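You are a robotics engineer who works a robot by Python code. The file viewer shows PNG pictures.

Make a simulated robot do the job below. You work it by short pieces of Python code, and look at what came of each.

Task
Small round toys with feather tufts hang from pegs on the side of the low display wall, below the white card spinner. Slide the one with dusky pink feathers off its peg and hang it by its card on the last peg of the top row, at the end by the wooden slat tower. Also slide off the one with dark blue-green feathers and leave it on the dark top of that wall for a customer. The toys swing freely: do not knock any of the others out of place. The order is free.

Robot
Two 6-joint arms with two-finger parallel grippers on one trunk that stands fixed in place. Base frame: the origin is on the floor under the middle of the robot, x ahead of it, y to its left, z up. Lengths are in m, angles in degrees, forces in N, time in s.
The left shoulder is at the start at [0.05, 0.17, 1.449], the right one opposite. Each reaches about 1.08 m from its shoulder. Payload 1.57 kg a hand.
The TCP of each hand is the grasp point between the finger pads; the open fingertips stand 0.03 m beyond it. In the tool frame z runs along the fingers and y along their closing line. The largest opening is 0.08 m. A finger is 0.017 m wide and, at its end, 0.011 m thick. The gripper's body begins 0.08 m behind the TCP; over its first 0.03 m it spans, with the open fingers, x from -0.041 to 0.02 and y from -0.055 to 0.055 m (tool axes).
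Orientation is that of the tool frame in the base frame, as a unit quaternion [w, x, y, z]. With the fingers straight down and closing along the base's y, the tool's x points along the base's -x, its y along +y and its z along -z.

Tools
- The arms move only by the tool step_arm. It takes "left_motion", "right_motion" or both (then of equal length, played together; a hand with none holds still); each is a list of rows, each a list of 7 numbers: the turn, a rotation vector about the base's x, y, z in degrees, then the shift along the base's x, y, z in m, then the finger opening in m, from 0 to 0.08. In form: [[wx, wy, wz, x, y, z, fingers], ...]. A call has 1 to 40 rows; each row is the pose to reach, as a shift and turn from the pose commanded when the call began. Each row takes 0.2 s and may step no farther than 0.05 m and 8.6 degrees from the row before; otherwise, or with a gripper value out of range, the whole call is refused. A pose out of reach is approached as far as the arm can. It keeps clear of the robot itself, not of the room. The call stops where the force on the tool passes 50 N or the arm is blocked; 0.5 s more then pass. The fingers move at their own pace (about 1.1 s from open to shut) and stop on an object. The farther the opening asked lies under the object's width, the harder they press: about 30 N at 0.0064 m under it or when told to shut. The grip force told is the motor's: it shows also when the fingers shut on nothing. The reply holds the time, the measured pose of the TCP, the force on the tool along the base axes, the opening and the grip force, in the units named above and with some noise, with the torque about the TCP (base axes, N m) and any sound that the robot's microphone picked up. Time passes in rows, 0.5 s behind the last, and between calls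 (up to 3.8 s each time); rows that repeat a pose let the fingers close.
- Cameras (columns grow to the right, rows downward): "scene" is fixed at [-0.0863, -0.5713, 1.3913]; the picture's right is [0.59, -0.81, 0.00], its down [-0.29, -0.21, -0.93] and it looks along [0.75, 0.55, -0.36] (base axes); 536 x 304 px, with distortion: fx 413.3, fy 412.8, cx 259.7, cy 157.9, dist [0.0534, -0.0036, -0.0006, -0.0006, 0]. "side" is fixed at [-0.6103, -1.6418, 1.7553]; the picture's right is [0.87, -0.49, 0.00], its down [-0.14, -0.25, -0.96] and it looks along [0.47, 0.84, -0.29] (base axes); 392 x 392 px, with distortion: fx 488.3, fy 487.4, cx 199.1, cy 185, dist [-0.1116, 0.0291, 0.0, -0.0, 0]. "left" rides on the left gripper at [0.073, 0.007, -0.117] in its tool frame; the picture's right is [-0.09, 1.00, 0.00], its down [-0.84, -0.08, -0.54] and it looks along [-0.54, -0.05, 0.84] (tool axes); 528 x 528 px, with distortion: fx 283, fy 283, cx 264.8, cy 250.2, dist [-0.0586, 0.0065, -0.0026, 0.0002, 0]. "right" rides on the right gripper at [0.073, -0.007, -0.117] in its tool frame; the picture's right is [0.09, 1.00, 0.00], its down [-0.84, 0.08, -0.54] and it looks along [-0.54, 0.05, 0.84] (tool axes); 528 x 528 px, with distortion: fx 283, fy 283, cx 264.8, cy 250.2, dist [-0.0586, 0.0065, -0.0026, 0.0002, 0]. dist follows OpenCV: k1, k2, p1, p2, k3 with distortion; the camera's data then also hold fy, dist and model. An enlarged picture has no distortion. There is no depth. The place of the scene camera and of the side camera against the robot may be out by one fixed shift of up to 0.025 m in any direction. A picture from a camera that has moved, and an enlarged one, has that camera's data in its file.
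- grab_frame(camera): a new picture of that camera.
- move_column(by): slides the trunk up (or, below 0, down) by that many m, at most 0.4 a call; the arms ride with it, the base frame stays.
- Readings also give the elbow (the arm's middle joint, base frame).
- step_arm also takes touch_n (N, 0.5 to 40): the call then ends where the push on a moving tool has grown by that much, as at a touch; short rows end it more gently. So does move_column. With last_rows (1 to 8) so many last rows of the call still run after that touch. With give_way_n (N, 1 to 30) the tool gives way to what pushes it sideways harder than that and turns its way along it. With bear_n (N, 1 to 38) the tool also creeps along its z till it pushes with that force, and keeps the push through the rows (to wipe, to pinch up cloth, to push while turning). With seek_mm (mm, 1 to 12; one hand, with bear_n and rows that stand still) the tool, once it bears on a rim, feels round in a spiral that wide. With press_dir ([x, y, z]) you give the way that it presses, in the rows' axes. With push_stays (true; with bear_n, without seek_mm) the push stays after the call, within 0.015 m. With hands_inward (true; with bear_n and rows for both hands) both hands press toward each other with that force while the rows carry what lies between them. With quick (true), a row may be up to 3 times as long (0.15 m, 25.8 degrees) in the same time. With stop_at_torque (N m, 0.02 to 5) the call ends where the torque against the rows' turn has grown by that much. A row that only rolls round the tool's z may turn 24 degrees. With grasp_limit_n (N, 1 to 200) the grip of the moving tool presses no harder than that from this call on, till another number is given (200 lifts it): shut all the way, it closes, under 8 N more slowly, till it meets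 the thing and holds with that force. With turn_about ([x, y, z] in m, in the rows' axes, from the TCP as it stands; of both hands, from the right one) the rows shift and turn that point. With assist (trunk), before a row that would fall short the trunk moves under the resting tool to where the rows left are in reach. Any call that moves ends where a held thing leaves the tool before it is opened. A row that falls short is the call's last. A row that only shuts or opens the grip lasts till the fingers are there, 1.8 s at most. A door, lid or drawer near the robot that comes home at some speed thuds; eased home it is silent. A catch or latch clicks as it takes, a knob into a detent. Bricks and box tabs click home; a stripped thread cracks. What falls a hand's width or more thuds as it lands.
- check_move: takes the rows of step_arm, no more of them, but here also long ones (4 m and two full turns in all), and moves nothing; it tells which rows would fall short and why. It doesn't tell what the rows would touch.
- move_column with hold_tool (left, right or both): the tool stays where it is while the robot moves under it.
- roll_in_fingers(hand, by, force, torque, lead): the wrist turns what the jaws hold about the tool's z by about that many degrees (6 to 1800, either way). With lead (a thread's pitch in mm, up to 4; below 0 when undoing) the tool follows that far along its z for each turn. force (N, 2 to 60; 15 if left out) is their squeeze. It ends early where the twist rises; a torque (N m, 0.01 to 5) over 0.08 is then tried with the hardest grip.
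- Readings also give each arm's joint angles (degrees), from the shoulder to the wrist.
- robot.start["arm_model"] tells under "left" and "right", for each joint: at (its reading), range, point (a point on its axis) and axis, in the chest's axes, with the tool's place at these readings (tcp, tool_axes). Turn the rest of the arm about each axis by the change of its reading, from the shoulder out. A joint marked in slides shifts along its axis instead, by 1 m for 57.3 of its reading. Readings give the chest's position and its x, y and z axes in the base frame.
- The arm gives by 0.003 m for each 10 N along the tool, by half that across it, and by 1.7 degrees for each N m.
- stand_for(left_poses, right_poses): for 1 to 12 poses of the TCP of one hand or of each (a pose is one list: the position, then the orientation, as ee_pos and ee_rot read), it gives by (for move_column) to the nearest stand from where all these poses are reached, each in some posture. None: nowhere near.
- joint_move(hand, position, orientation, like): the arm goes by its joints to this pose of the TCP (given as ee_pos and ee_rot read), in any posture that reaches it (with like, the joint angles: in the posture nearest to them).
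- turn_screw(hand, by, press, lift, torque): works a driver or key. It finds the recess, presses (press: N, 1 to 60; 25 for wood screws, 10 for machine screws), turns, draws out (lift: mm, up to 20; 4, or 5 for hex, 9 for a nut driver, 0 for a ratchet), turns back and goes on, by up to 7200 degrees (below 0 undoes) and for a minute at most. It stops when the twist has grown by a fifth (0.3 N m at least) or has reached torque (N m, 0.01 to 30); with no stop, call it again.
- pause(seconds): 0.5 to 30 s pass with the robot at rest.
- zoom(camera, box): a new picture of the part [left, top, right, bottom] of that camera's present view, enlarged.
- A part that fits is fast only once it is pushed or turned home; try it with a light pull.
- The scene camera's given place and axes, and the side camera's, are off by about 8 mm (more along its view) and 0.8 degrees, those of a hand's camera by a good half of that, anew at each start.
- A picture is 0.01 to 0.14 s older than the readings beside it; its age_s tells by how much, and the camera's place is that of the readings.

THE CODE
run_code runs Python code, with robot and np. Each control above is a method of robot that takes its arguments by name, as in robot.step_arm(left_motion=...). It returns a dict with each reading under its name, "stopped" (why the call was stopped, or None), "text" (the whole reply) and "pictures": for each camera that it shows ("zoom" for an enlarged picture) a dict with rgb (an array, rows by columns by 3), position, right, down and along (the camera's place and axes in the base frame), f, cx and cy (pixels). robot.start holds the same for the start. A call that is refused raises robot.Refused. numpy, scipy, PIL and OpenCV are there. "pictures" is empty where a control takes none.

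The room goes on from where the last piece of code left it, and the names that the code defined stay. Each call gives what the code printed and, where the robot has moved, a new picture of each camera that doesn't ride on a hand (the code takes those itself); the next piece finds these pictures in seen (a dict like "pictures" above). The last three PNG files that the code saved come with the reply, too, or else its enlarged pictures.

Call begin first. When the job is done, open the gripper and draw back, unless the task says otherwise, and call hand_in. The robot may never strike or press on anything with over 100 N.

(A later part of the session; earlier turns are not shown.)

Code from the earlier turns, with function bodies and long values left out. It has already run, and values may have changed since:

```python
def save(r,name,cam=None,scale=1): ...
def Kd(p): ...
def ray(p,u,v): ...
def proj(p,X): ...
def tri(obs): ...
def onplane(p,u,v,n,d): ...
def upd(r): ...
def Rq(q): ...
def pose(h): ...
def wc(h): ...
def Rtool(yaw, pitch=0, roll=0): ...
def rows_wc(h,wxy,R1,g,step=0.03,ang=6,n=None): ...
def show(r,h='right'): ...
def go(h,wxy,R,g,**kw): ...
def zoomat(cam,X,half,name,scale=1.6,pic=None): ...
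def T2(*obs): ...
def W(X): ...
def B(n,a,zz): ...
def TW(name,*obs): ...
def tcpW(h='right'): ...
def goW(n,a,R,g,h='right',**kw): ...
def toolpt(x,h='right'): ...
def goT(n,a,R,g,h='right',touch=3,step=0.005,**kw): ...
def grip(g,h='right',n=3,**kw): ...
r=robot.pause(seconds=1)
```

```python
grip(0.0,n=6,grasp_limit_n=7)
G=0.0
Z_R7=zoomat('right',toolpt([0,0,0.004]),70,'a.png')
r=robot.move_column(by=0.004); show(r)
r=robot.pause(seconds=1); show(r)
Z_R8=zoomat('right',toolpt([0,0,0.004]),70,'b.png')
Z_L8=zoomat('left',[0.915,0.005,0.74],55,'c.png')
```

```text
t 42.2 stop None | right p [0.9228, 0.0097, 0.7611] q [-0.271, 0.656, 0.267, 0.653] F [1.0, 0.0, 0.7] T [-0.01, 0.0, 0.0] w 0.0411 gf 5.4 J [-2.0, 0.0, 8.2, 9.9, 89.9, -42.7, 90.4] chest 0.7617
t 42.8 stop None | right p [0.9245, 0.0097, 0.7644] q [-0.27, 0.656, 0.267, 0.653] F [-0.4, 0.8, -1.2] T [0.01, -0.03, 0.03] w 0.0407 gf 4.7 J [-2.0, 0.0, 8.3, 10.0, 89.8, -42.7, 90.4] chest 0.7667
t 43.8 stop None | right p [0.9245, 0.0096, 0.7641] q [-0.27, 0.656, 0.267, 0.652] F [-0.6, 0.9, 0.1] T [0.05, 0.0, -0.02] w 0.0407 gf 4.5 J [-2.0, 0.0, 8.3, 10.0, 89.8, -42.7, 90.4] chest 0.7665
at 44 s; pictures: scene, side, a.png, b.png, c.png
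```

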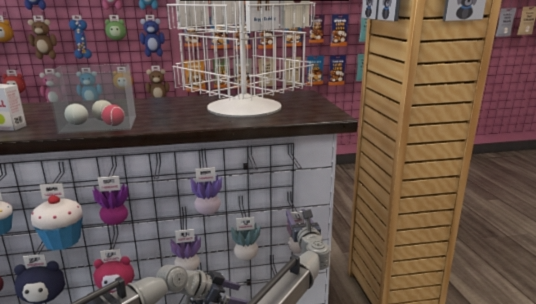

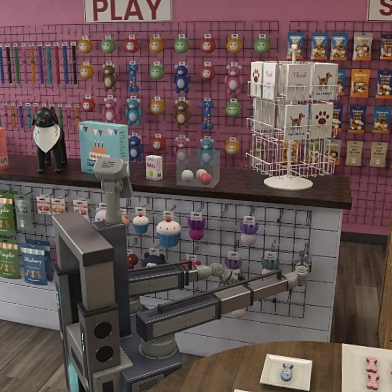

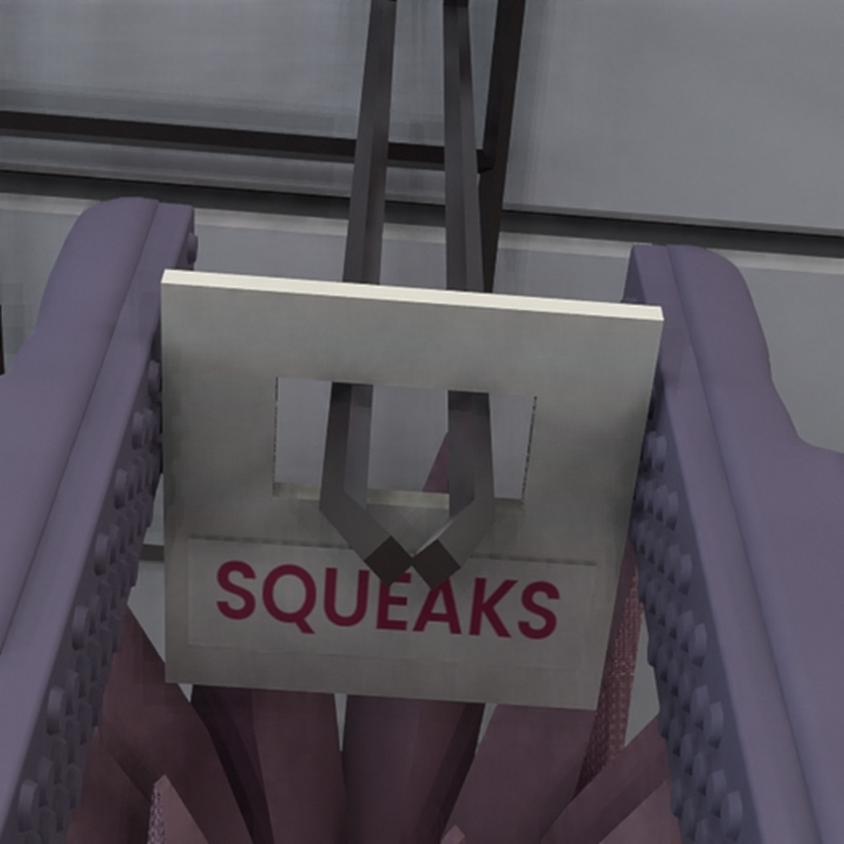

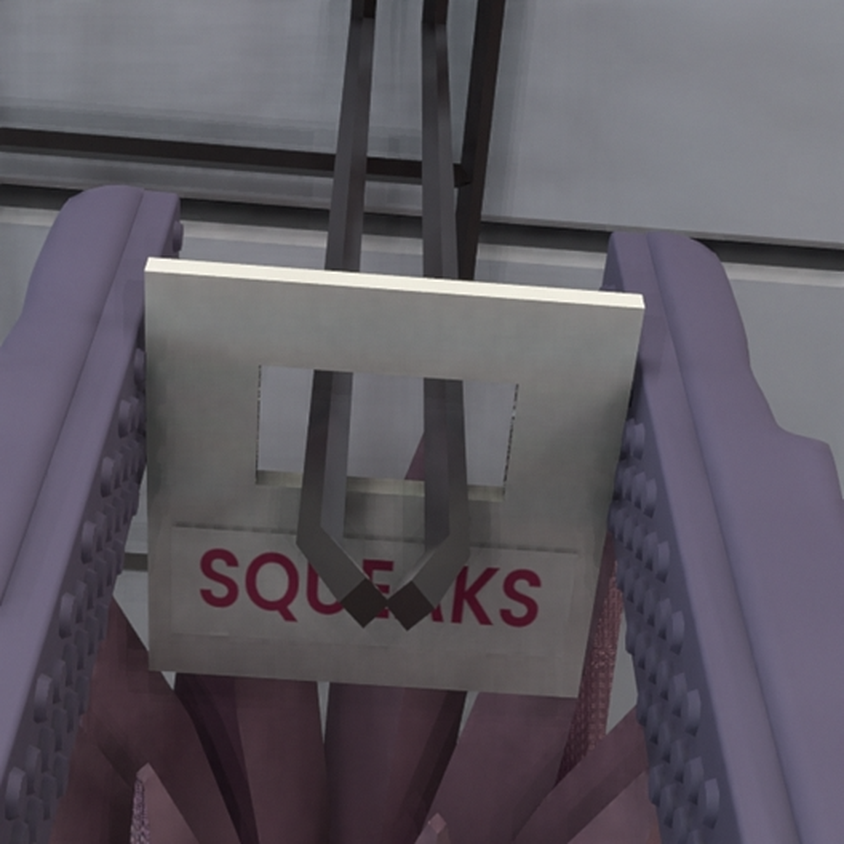

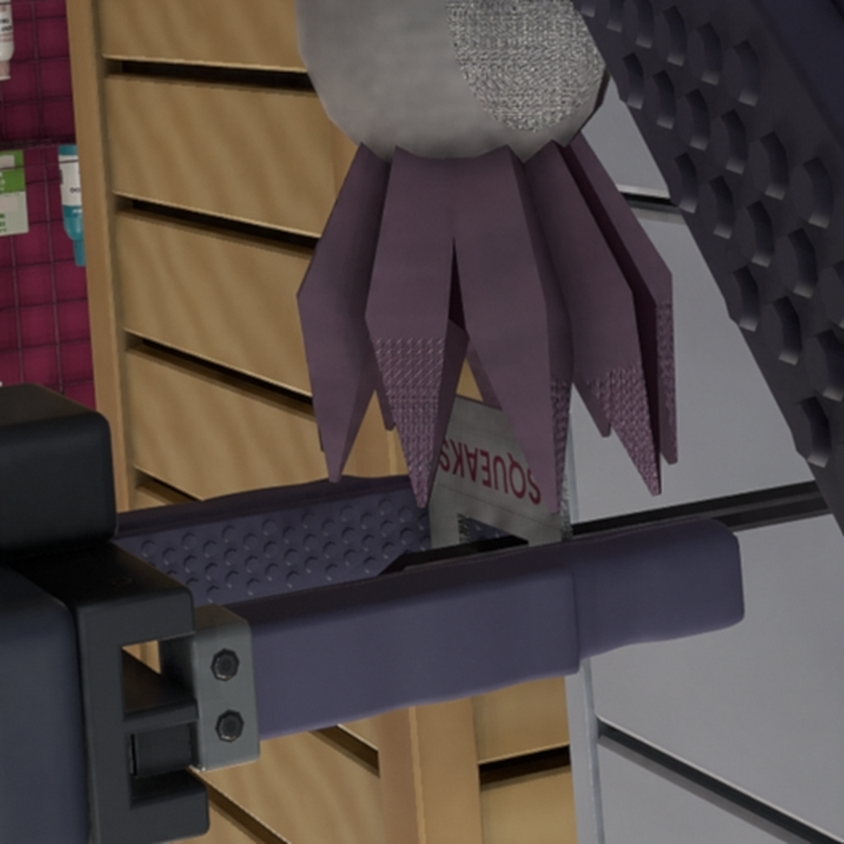

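```python
grip(0.0,n=4,grasp_limit_n=10)
def slide(dn,da=0,step=0.003,touch=2.5,h='right',g=None):
    d=B(dn,da,0); m=int(max(1,np.ceil(np.linalg.norm(d)/step)))
    rows=[[0,0,0]+[float(x) for x in d*(i+1)/m]+[G if g is None else g] for i in range(m)]
    kw={'touch_n':touch} if touch else {}
    r=robot.step_arm(**{h+'_motion':rows},**kw); show(r,h); print('  W',tcpW(h))
    return r['stopped'] is None and 'short' not in r['text']
def col(by,**kw):
    r=robot.move_column(by=by,**kw); show(r); print('  W',tcpW()); return r['stopped'] is None
def zc(name,half=70):
    r=robot.zoom(camera='right',box=[258-half,250-half,258+half,250+half]); return save(r,name,'zoom',1.6)
ok=slide(-0.018)
Za=zc('a.png')
if ok:
    col(0.004)
    ok=slide(-0.008)
    Zb=zc('b.png')
```

```text
t 45.9 stop None | right p [0.924, 0.0093, 0.7661] q [-0.271, 0.656, 0.267, 0.652] F [0.5, 0.5, -0.7] T [0.0, 0.02, -0.01] w 0.0369 gf 7.9 J [-2.0, 0.0, 8.2, 9.9, 89.7, -42.7, 90.7] chest 0.7665
t 48.1 stop None | right p [0.9126, -0.0026, 0.7654] q [-0.272, 0.656, 0.267, 0.651] F [0.0, -0.1, -0.8] T [0.01, -0.01, -0.01] w 0.0358 gf 8.0 J [-1.0, 0.0, 7.9, 9.6, 89.7, -43.7, 90.7] chest 0.7665
  W [ 0.6435 -0.6471  0.7654]
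t 48.7 stop None | right p [0.9112, -0.002, 0.7695] q [-0.272, 0.657, 0.265, 0.651] F [0.1, -0.2, -0.2] T [0.01, 0.02, 0.01] w 0.0358 gf 8.3 J [-1.1, 0.0, 7.9, 9.6, 89.7, -43.6, 90.7] chest 0.7703
  W [ 0.6429 -0.6457  0.7695]
t 49.6 stop None | right p [0.9071, -0.0076, 0.7685] q [-0.272, 0.657, 0.266, 0.651] F [-0.2, -0.2, -1.2] T [0.01, 0.04, -0.02] w 0.0358 gf 8.6 J [-0.6, 0.0, 7.8, 9.4, 89.7, -44.1, 90.8] chest 0.77
  W [ 0.636  -0.6468  0.7685]
at 50 s; pictures: scene, side, a.png, b.png
```

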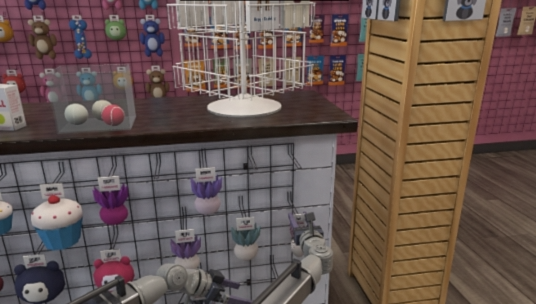

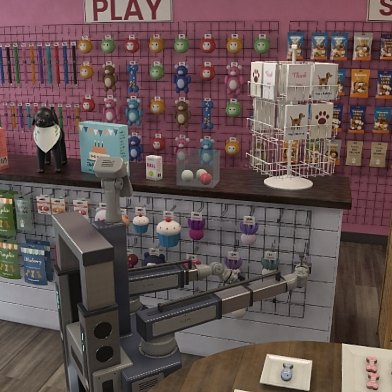

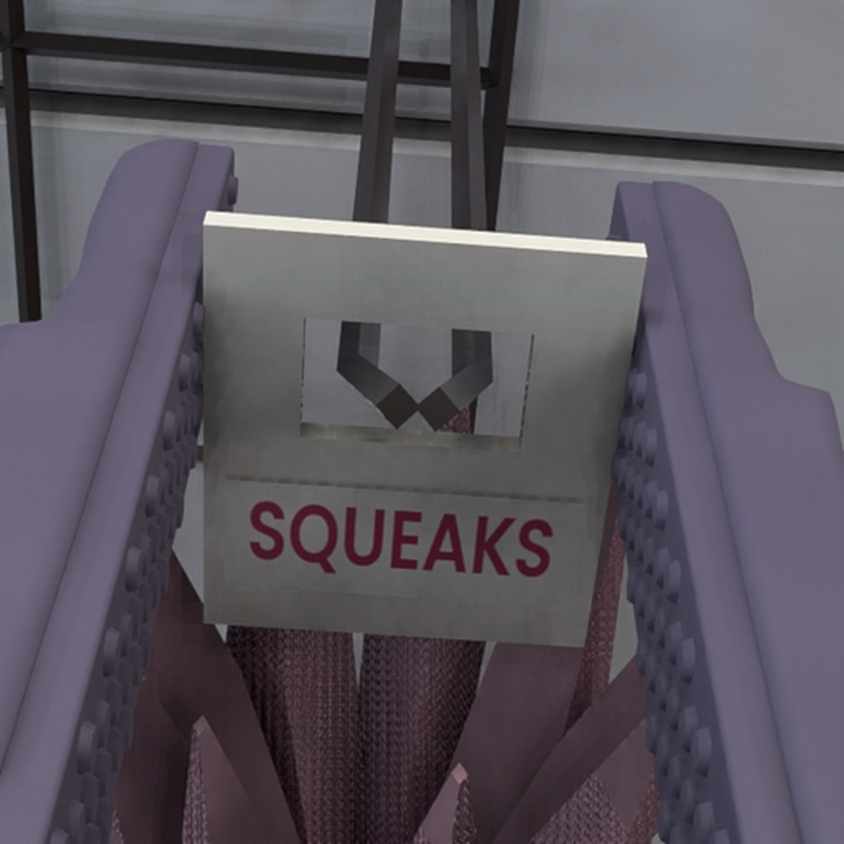

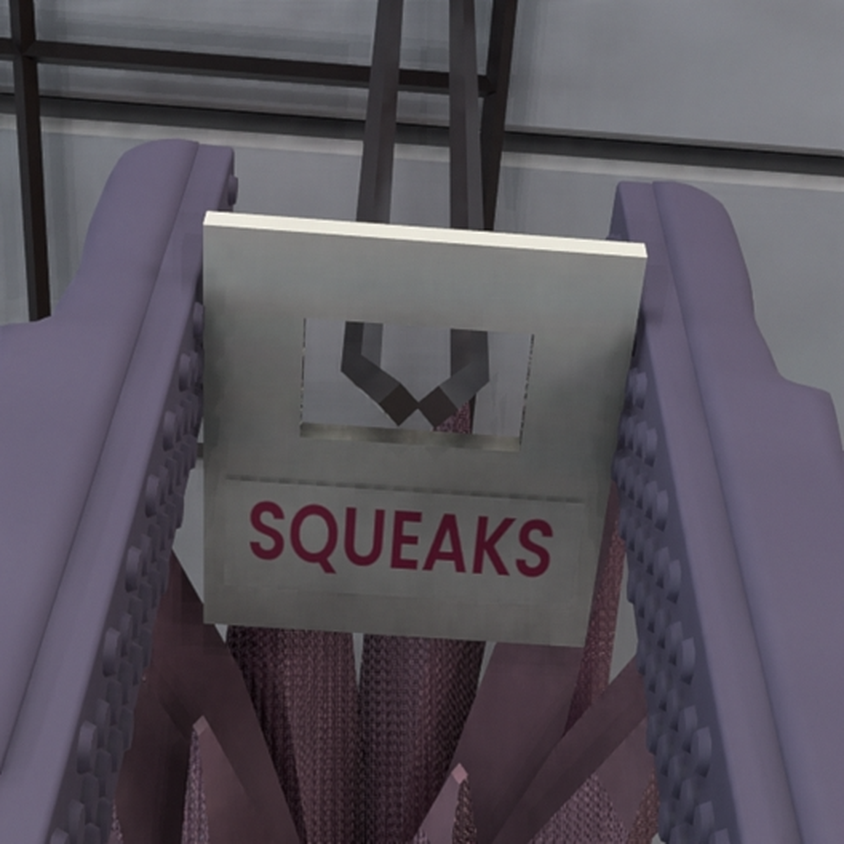

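```python
col(0.003)
ok=slide(-0.009); Zc=zc('a.png'); Wc=tcpW()
if ok: ok=slide(-0.010); Zd=zc('b.png'); Wd=tcpW()
if ok: ok=slide(-0.04,step=0.005); Ze=zc('c.png',110); We=tcpW()
```

```text
t 50.2 stop None | right p [0.9054, -0.0091, 0.7709] q [-0.271, 0.656, 0.266, 0.653] F [-0.1, 0.1, -0.5] T [0.01, 0.01, -0.01] w 0.0358 gf 8.6 J [-0.6, 0.0, 7.7, 9.4, 89.9, -44.1, 90.6] chest 0.7722
  W [ 0.6338 -0.6466  0.7709]
t 51.2 stop None | right p [0.8982, -0.0147, 0.7732] q [-0.272, 0.655, 0.265, 0.653] F [-0.1, 0.5, -0.3] T [-0.01, 0.02, 0.01] w 0.0358 gf 8.0 J [0.0, 0.0, 7.5, 9.2, 90.1, -44.7, 90.4] chest 0.772
  W [ 0.6247 -0.6455  0.7732]
t 53.0 stop None | right p [0.8933, -0.0213, 0.7712] q [-0.272, 0.655, 0.266, 0.653] F [-0.7, 0.8, -1.3] T [-0.03, -0.01, -0.02] w 0.0358 gf 8.3 J [0.5, 0.0, 7.4, 9.0, 90.1, -45.2, 90.4] chest 0.772
  W [ 0.6166 -0.6467  0.7712]
t 55.0 stop None | right p [0.8649, -0.0478, 0.772] q [-0.273, 0.655, 0.265, 0.653] F [-1.0, 0.3, -0.7] T [-0.01, -0.01, -0.01] w 0.0358 gf 8.2 J [2.9, 0.0, 6.6, 8.2, 90.2, -47.6, 90.4] chest 0.772
  W [ 0.5778 -0.6454  0.772 ]
at 55 s; pictures: scene, side, a.png, b.png, c.png
```

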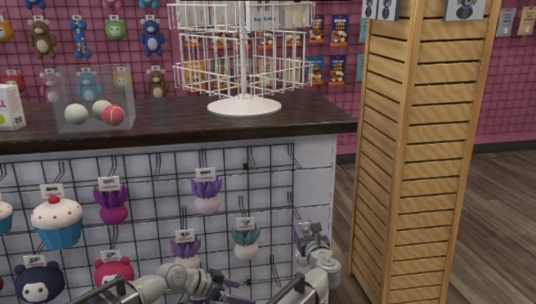

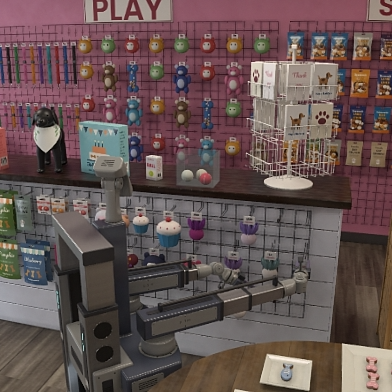

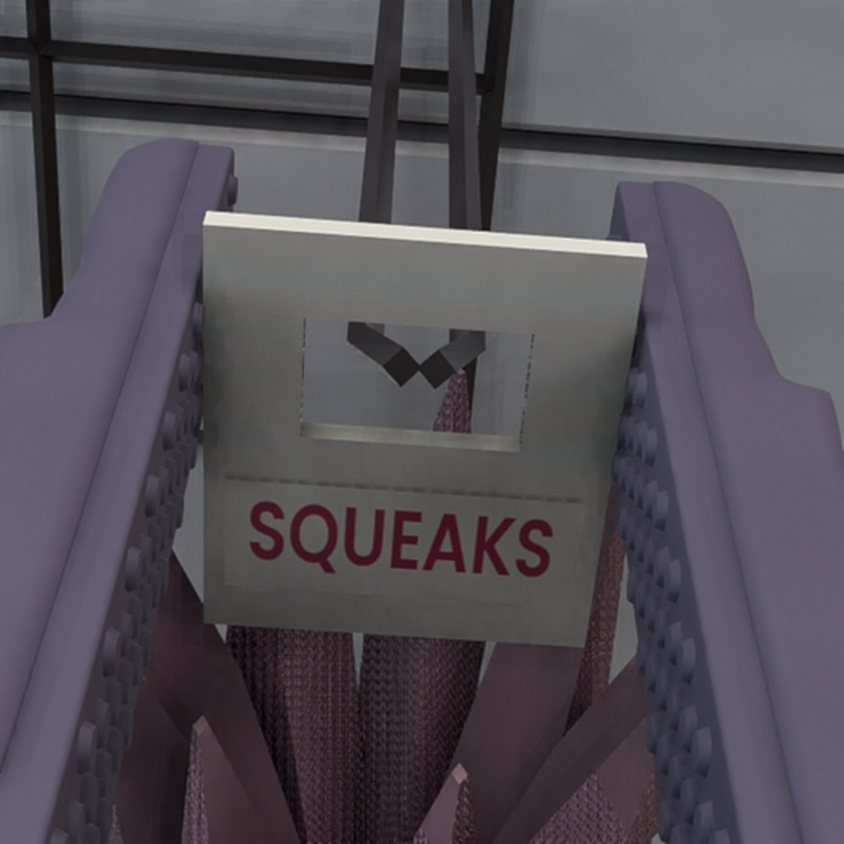

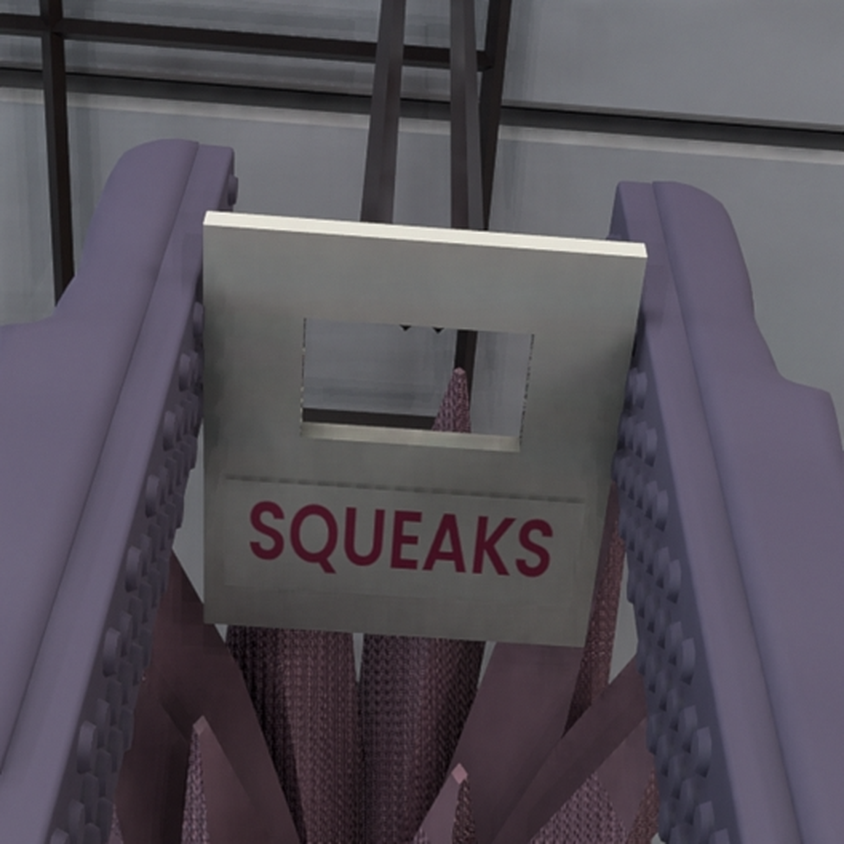

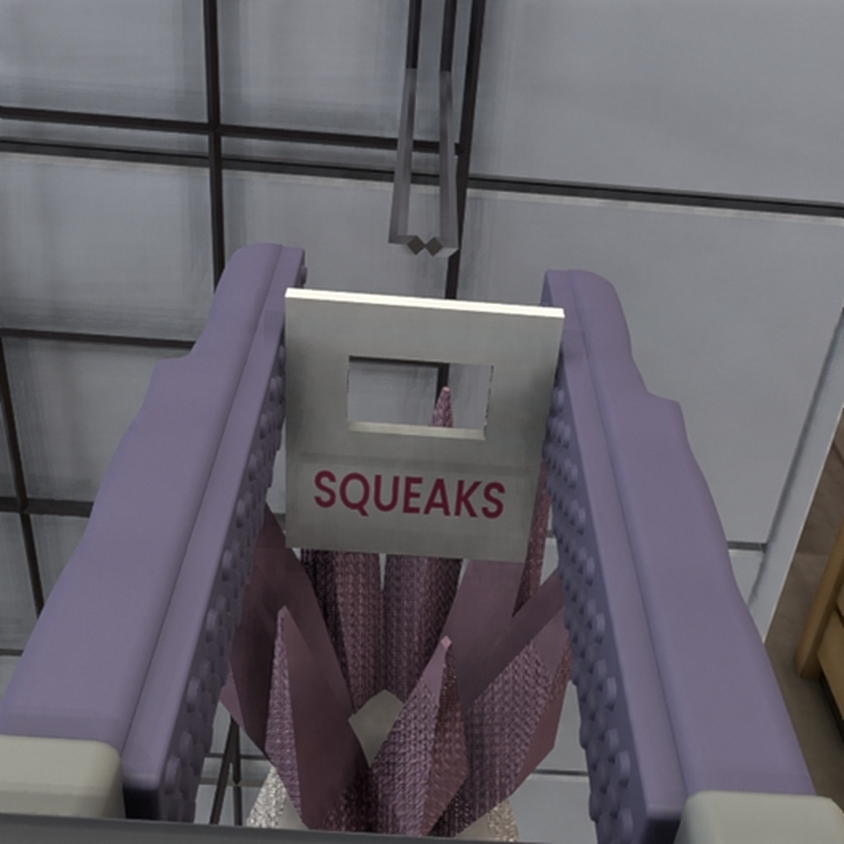

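```python
ok=slide(-0.01,step=0.005,touch=None)
col(0.172)
ok=slide(0.01,step=0.005,touch=None)
Zf=zc('a.png',110)
R9=save(robot.grab_frame(camera='right'),'b.png',scale=1.7)
Z_L9=zoomat('left',B(0.62,-0.643,0.90),75,'c.png')
```

```text
t 55.7 stop None | right p [0.8584, -0.0565, 0.7728] q [-0.273, 0.655, 0.265, 0.653] F [0.0, -0.7, -0.4] T [0.01, 0.01, 0.01] w 0.0358 gf 8.5 J [3.7, 0.0, 6.5, 8.1, 90.2, -48.4, 90.4] chest 0.772
  W [ 0.567  -0.6469  0.7728]
t 58.0 stop None | right p [0.8597, -0.0572, 0.9441] q [-0.272, 0.657, 0.266, 0.651] F [0.3, 0.1, -0.1] T [-0.01, -0.01, -0.02] w 0.0358 gf 8.5 J [3.7, 0.0, 6.4, 8.1, 89.8, -48.4, 90.7] chest 0.9477
  W [ 0.5675 -0.6483  0.9441]
t 58.6 stop None | right p [0.8659, -0.0513, 0.9441] q [-0.272, 0.656, 0.266, 0.652] F [0.7, 0.0, 0.1] T [-0.04, 0.01, 0.01] w 0.0358 gf 8.0 J [3.1, 0.0, 6.6, 8.3, 89.9, -47.8, 90.6] chest 0.9458
  W [ 0.576  -0.6486  0.9441]
at 59 s; pictures: scene, side, a.png, b.png, c.png
```

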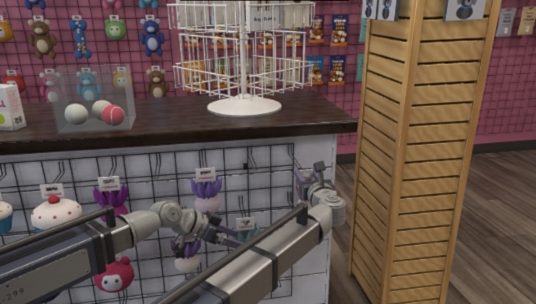

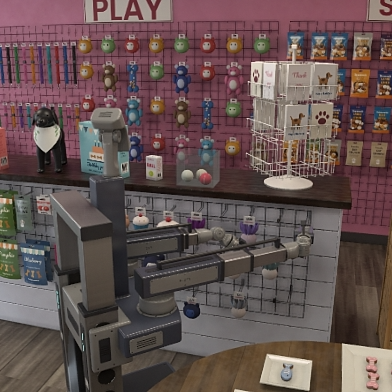

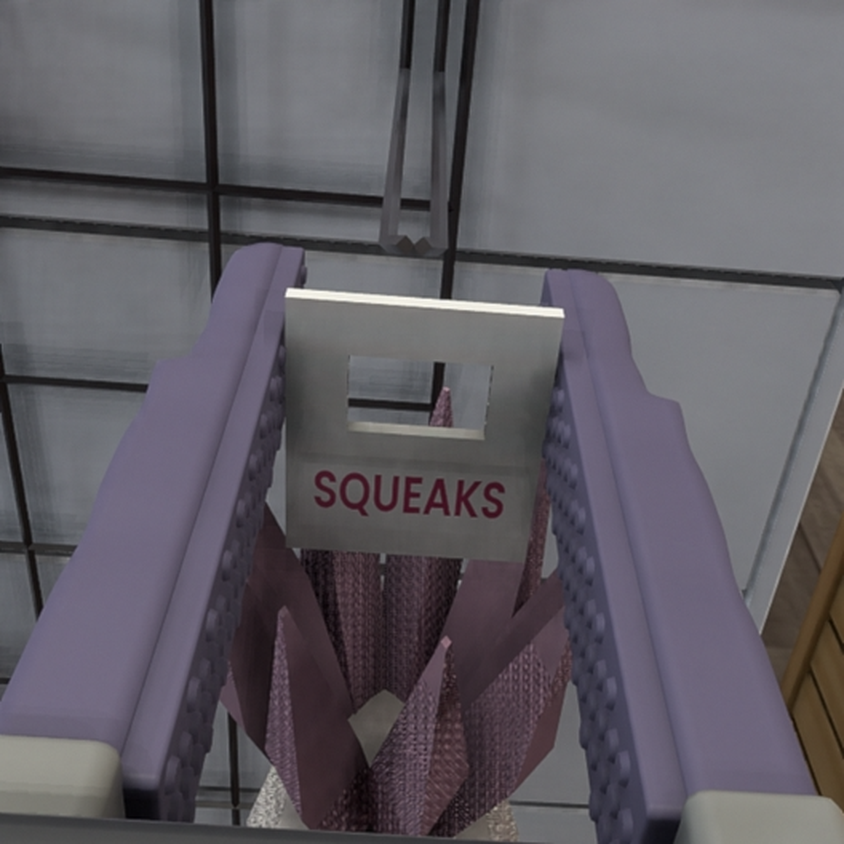

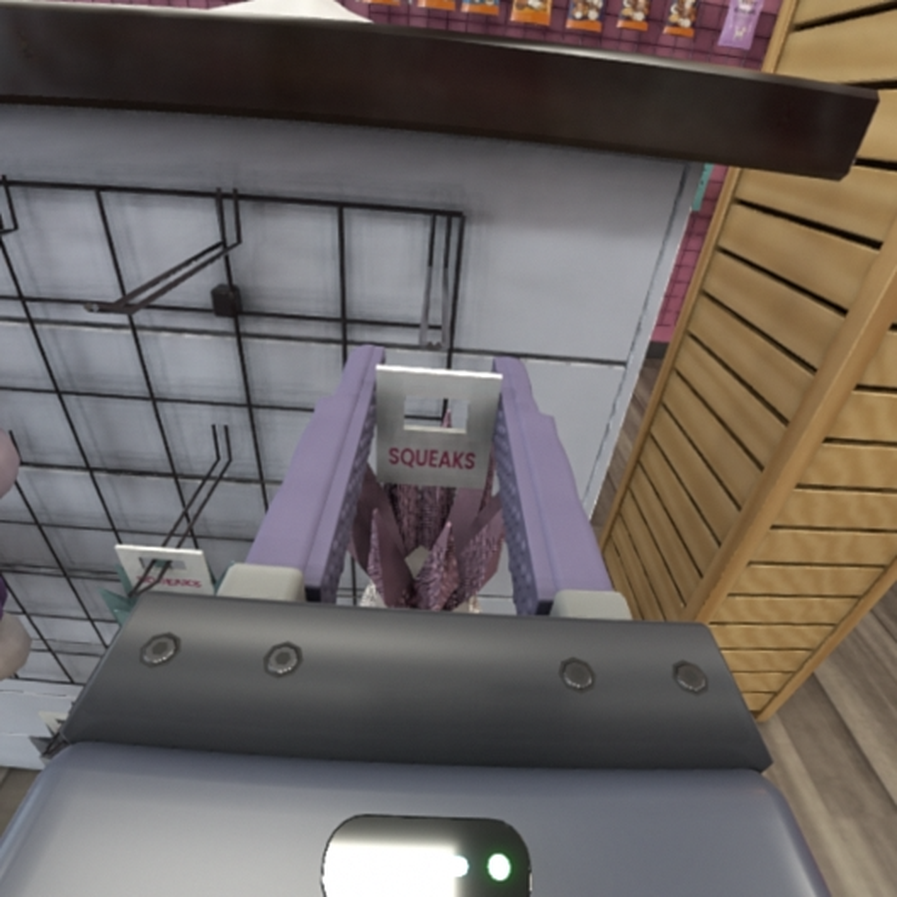

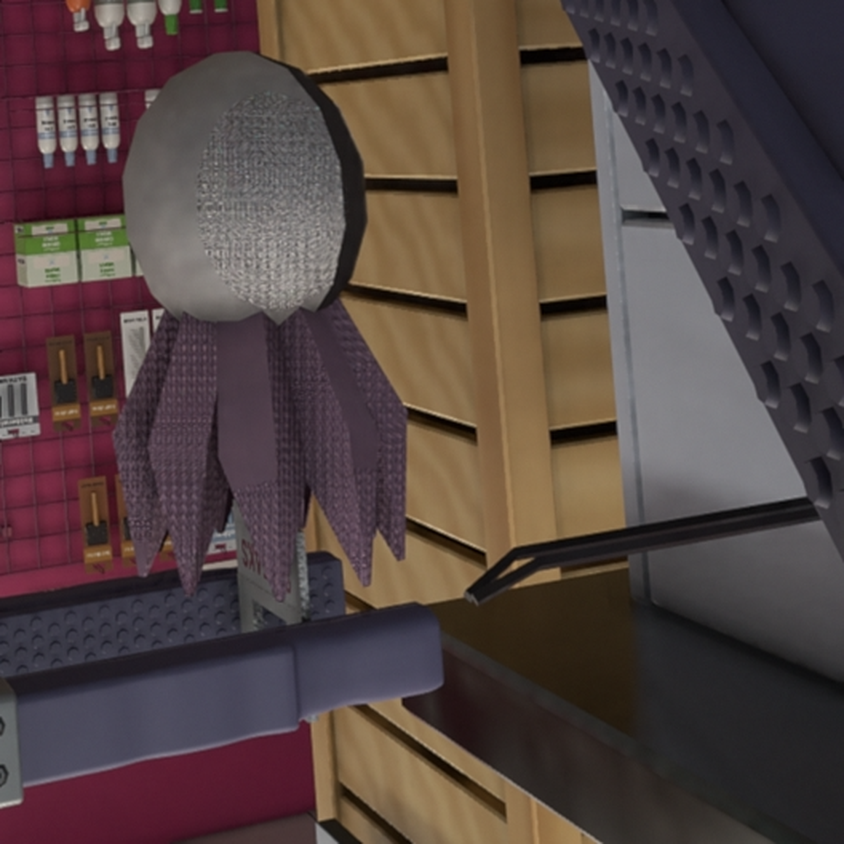

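```python
ok=slide(0.020,0.0015,step=0.005)
if ok: ok=slide(0.6165-tcpW()[0],step=0.004)
Zg=zc('a.png')
if ok: ok=slide(0.007,step=0.002,touch=1.5)
Zh=zc('b.png')
```

```text
t 60.0 stop None | right p [0.8786, -0.0352, 0.9445] q [-0.271, 0.656, 0.266, 0.652] F [0.8, 0.1, -0.6] T [0.01, 0.02, 0.01] w 0.0358 gf 7.9 J [1.7, 0.0, 7.0, 8.6, 89.9, -46.3, 90.6] chest 0.9458
  W [ 0.5964 -0.6462  0.9445]
t 61.7 stop None | right p [0.8921, -0.0214, 0.9446] q [-0.271, 0.656, 0.265, 0.652] F [0.3, -0.6, -1.0] T [0.03, -0.02, 0.0] w 0.0358 gf 8.0 J [0.5, 0.0, 7.4, 9.0, 89.9, -45.2, 90.6] chest 0.9458
  W [ 0.6157 -0.6459  0.9446]
t 62.9 stop None | right p [0.8983, -0.0162, 0.946] q [-0.272, 0.656, 0.266, 0.652] F [1.3, -0.2, -0.9] T [0.01, 0.02, -0.01] w 0.0358 gf 8.4 J [0.1, 0.0, 7.6, 9.2, 89.9, -44.8, 90.6] chest 0.9458
  W [ 0.6237 -0.6466  0.946 ]
at 63 s; pictures: scene, side, a.png, b.png
```

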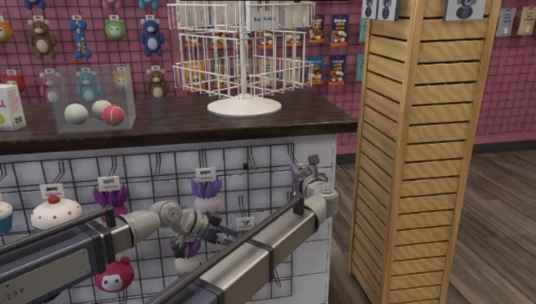

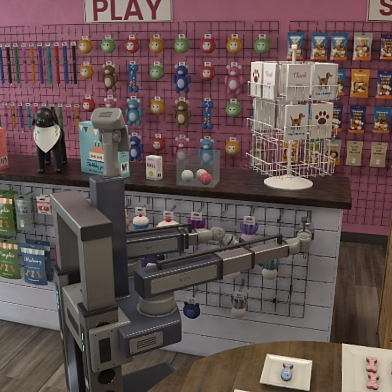

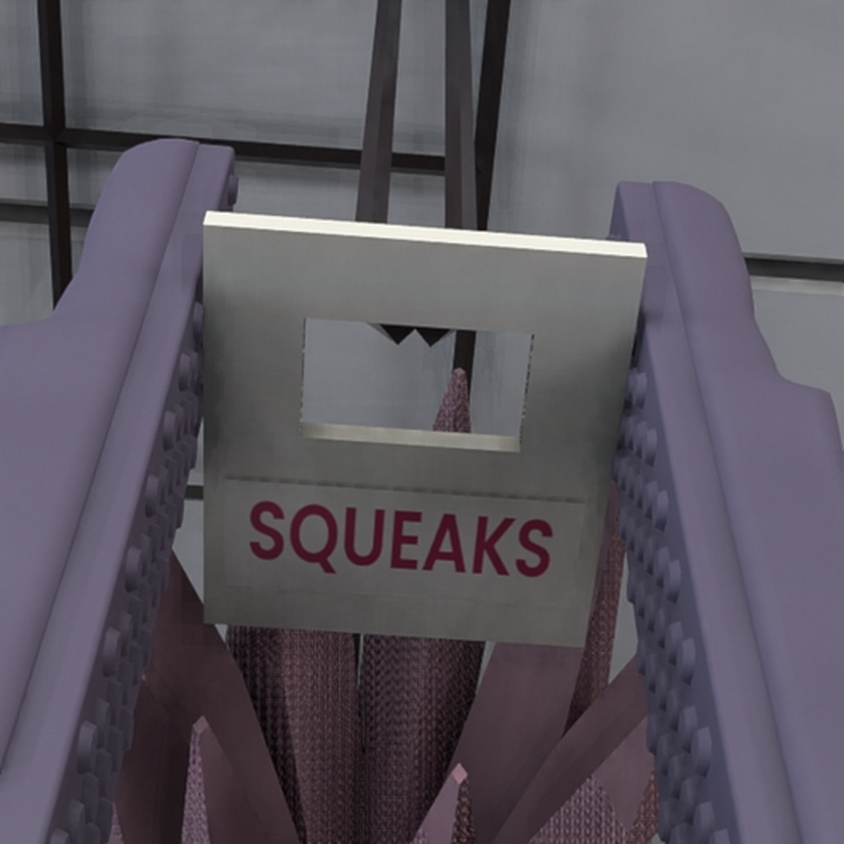

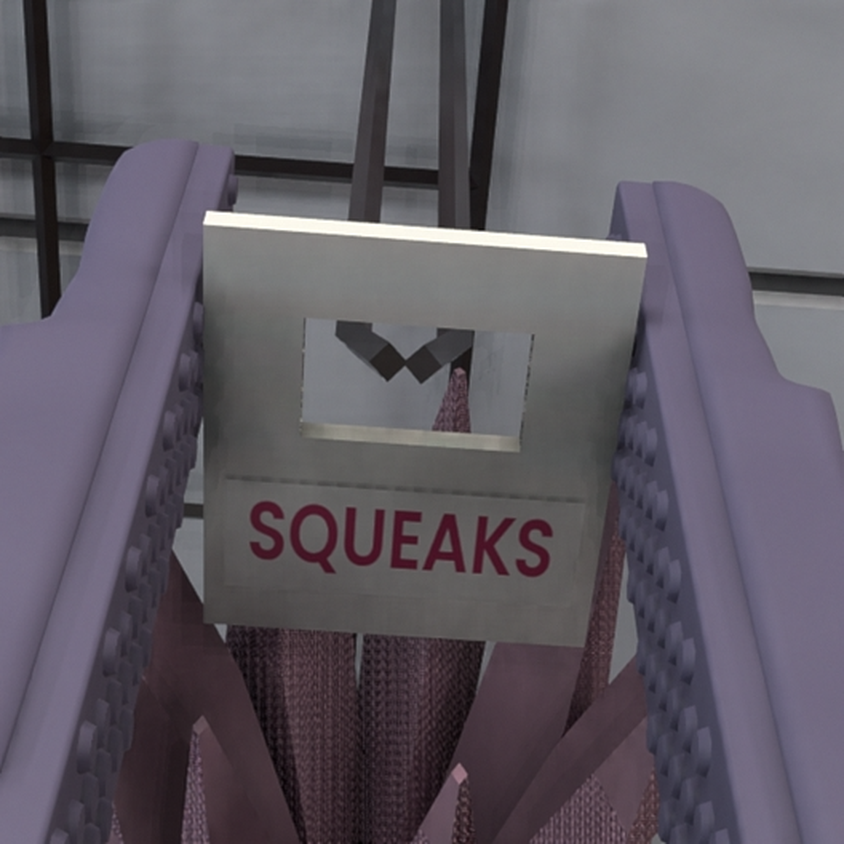

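```python
ok=slide(0.009,0.001,step=0.002,touch=2)
Zi=zc('a.png')
if ok:
    col(-0.003)
    ok=slide(0.008,step=0.002,touch=2)
    Zj=zc('b.png')
if ok:
    col(-0.003)
    ok=slide(0.006,step=0.002,touch=2)
    Zk=zc('c.png')
```

```text
t 64.9 stop None | right p [0.9033, -0.0092, 0.9446] q [-0.272, 0.656, 0.265, 0.652] F [0.3, -0.2, 0.3] T [-0.01, 0.01, 0.0] w 0.0358 gf 8.0 J [-0.5, 0.0, 7.7, 9.3, 89.9, -44.2, 90.6] chest 0.9458
  W [ 0.6322 -0.6452  0.9446]
t 65.8 stop None | right p [0.9038, -0.0089, 0.9415] q [-0.272, 0.657, 0.267, 0.65] F [-0.2, -0.7, -0.4] T [0.0, 0.02, -0.01] w 0.0358 gf 7.5 J [-0.5, 0.0, 7.7, 9.3, 89.5, -44.2, 90.9] chest 0.9432
  W [ 0.6328 -0.6454  0.9415]
t 67.0 stop None | right p [0.9096, -0.0028, 0.9419] q [-0.271, 0.657, 0.267, 0.651] F [0.8, -0.3, -0.3] T [0.01, 0.01, -0.04] w 0.0358 gf 8.2 J [-0.9, 0.0, 7.8, 9.5, 89.6, -43.8, 90.8] chest 0.9432
  W [ 0.6412 -0.6452  0.9419]
t 67.6 stop None | right p [0.9082, -0.0055, 0.9397] q [-0.272, 0.657, 0.267, 0.651] F [0.2, -0.9, 0.2] T [-0.01, -0.02, 0.01] w 0.0358 gf 8.1 J [-0.9, 0.0, 7.8, 9.5, 89.5, -43.8, 90.9] chest 0.9412
  W [ 0.6383 -0.6461  0.9397]
t 68.6 stop None | right p [0.9133, -0.0011, 0.9392] q [-0.27, 0.657, 0.266, 0.651] F [-0.7, 0.0, -1.0] T [-0.03, 0.02, 0.0] w 0.0358 gf 8.4 J [-1.3, 0.0, 8.0, 9.6, 89.5, -43.4, 90.9] chest 0.9414
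  W [ 0.645  -0.6466  0.9392]
at 69 s; pictures: scene, side, a.png, b.png, c.png
```

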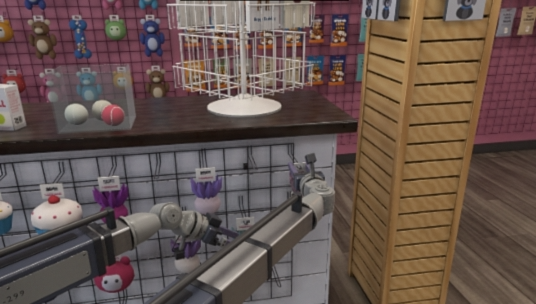

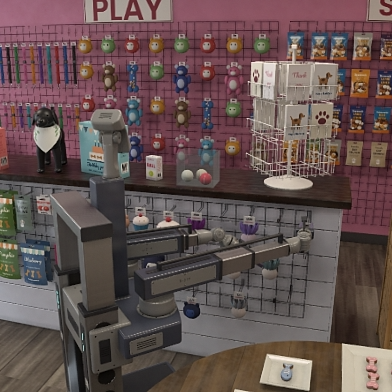

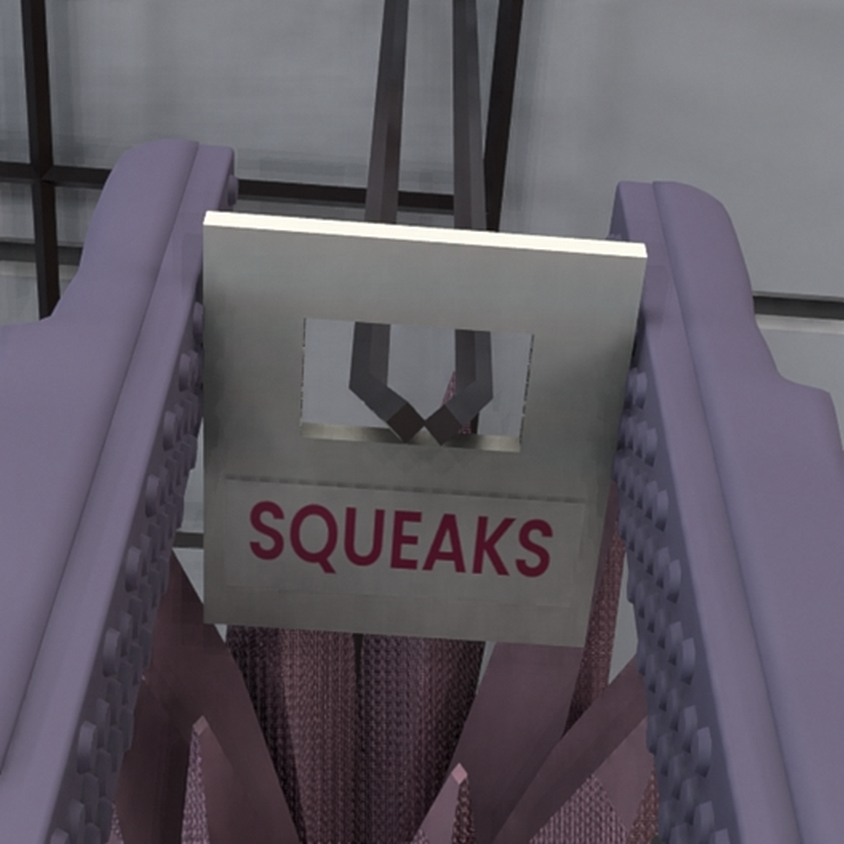

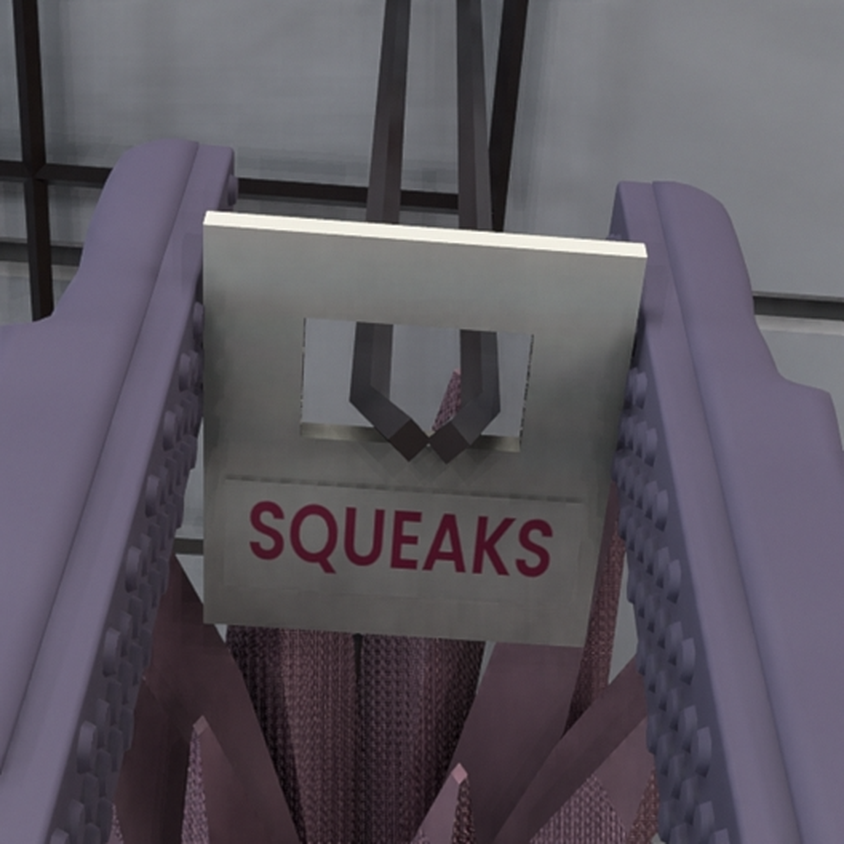

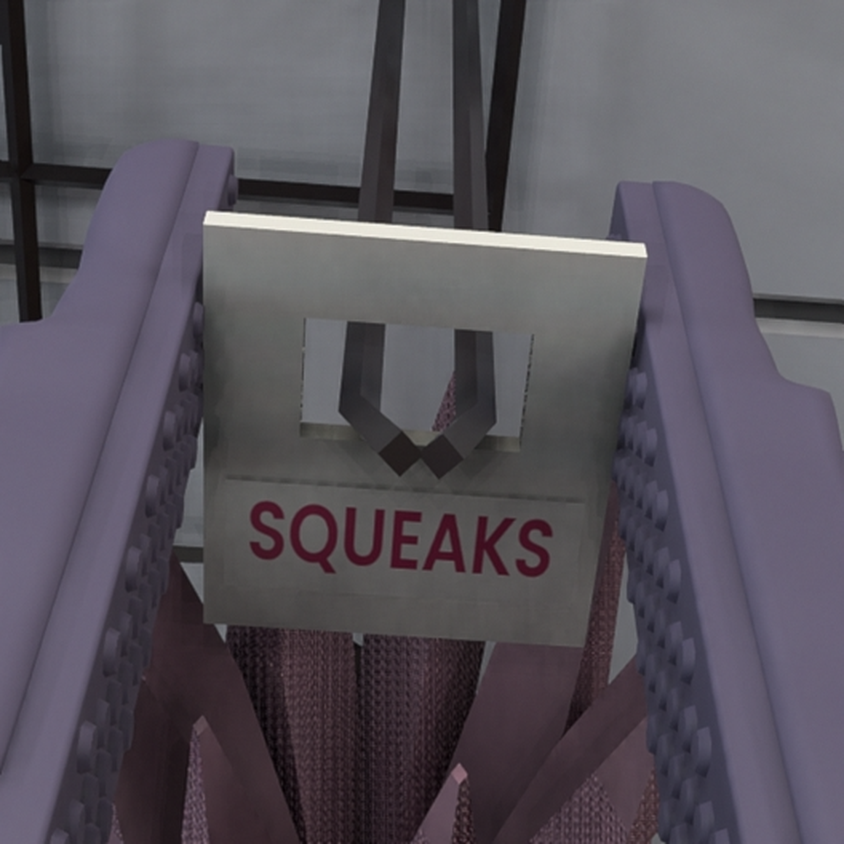

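```python
col(-0.003)
ok=slide(0.030,step=0.003,touch=2)
Zl=zc('a.png')
if ok:
    col(-0.003)
    r=robot.pause(seconds=1); show(r)
    Zm=zc('b.png')
```

```text
t 69.2 stop None | right p [0.9153, -0.0002, 0.9353] q [-0.27, 0.657, 0.266, 0.651] F [-0.2, 0.8, -1.1] T [-0.05, 0.01, 0.01] w 0.0358 gf 8.4 J [-1.2, 0.0, 8.0, 9.6, 89.6, -43.5, 90.8] chest 0.9372
  W [ 0.6471 -0.6474  0.9353]
t 71.6 stop None | right p [0.9346, 0.0208, 0.9351] q [-0.272, 0.657, 0.267, 0.65] F [0.8, 0.2, -0.4] T [0.01, 0.0, -0.02] w 0.0358 gf 7.5 J [-2.9, 0.0, 8.6, 10.2, 89.6, -41.8, 90.9] chest 0.9372
  W [ 0.6756 -0.6462  0.9351]
t 72.2 stop None | right p [0.9352, 0.0227, 0.9317] q [-0.272, 0.656, 0.265, 0.652] F [0.6, -0.1, 5.1] T [-0.01, -0.05, -0.03] w 0.0364 gf 8.6 J [-2.9, 0.0, 8.6, 10.2, 89.8, -41.8, 90.7] chest 0.9327
  W [ 0.6773 -0.6452  0.9317]
t 73.2 stop None | right p [0.9352, 0.0227, 0.9317] q [-0.272, 0.656, 0.266, 0.652] F [0.9, 0.3, 6.7] T [0.01, -0.06, 0.03] w 0.0364 gf 7.7 J [-2.9, 0.0, 8.6, 10.2, 89.8, -41.8, 90.7] chest 0.9328
at 73 s; pictures: scene, side, a.png, b.png
```

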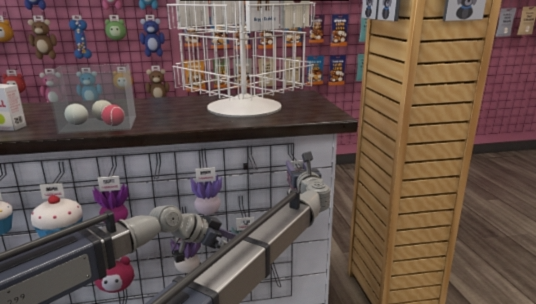

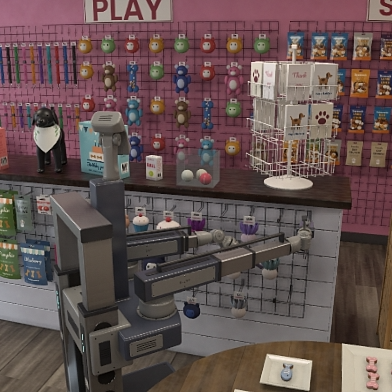

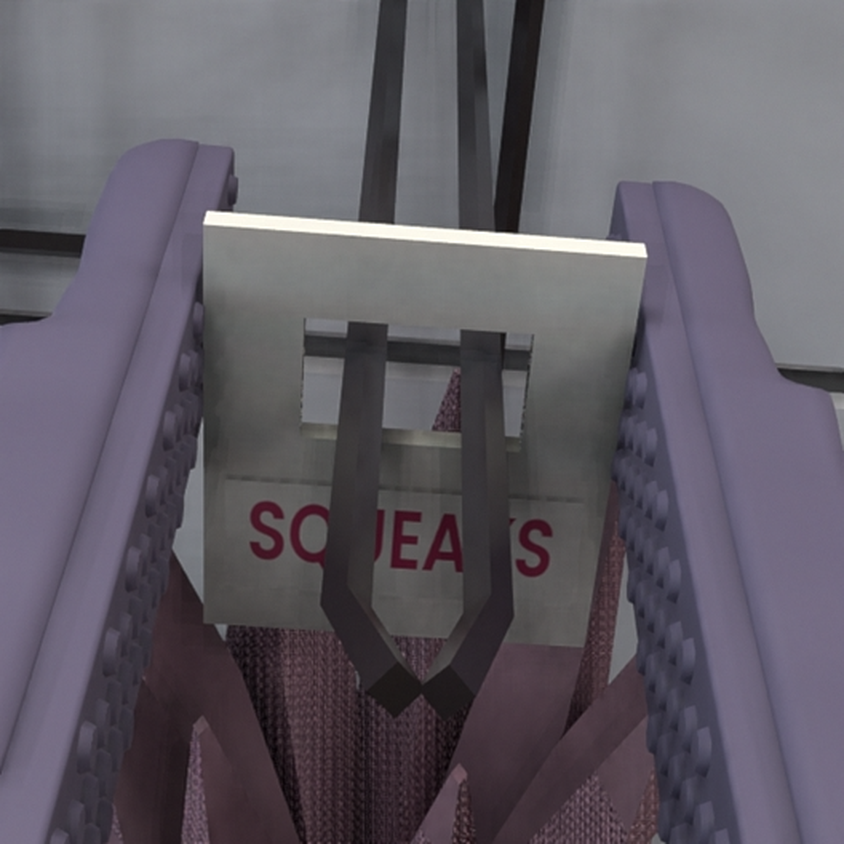

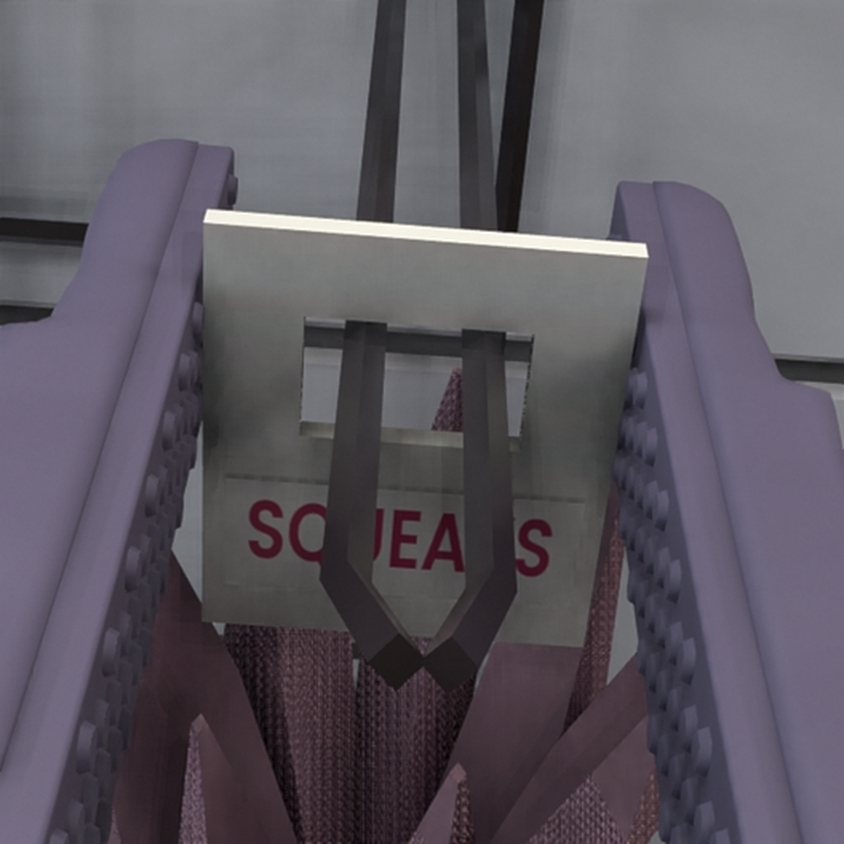

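```python
col(0.0015)
r=robot.step_arm(right_motion=[[0,0,0,0,0,0,g] for g in (0.042,0.046,0.05,0.054,0.058,0.064,0.072,0.08,0.08)]); show(r)
r=robot.pause(seconds=1); show(r)
Zn=zc('a.png',110)
col(0.003)
G=0.08
ok=slide(-0.10,step=0.005,touch=3)
R10=save(robot.grab_frame(camera='right'),'b.png',scale=1.7)
Z_L10=zoomat('left',B(0.67,-0.643,0.87),75,'c.png')
```

```text
t 73.8 stop None | right p [0.9349, 0.0222, 0.9321] q [-0.271, 0.656, 0.266, 0.652] F [0.2, -0.7, -0.2] T [-0.02, -0.01, 0.01] w 0.0364 gf 8.6 J [-2.8, 0.0, 8.6, 10.2, 89.9, -41.9, 90.6] chest 0.9349
  W [ 0.6768 -0.6454  0.9321]
t 76.0 stop None | right p [0.935, 0.0229, 0.9321] q [-0.27, 0.657, 0.266, 0.652] F [0.0, 0.2, -0.6] T [0.01, 0.01, -0.03] w 0.08 gf 0.0 J [-2.9, 0.0, 8.6, 10.2, 89.8, -41.8, 90.5] chest 0.935
t 77.0 stop None | right p [0.935, 0.0229, 0.9321] q [-0.271, 0.656, 0.267, 0.652] F [0.5, 0.8, 0.6] T [0.02, 0.0, 0.02] w 0.08 gf 0.1 J [-2.9, 0.0, 8.6, 10.2, 89.8, -41.8, 90.5] chest 0.935
t 77.6 stop None | right p [0.9347, 0.0213, 0.9352] q [-0.271, 0.655, 0.267, 0.652] F [-1.1, 0.6, -0.4] T [0.0, 0.0, 0.04] w 0.08 gf 0.1 J [-2.8, 0.0, 8.6, 10.2, 90.0, -41.8, 90.4] chest 0.9356
  W [ 0.676  -0.6459  0.9352]
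t 82.1 stop None | right p [0.8646, -0.0491, 0.9371] q [-0.271, 0.656, 0.267, 0.652] F [0.0, -0.1, 0.1] T [-0.01, 0.01, 0.01] w 0.08 gf 0.0 J [3.0, 0.0, 6.6, 8.2, 89.8, -47.7, 90.5] chest 0.9374
  W [ 0.5766 -0.6461  0.9371]
at 82 s; pictures: scene, side, a.png, b.png, c.png
```

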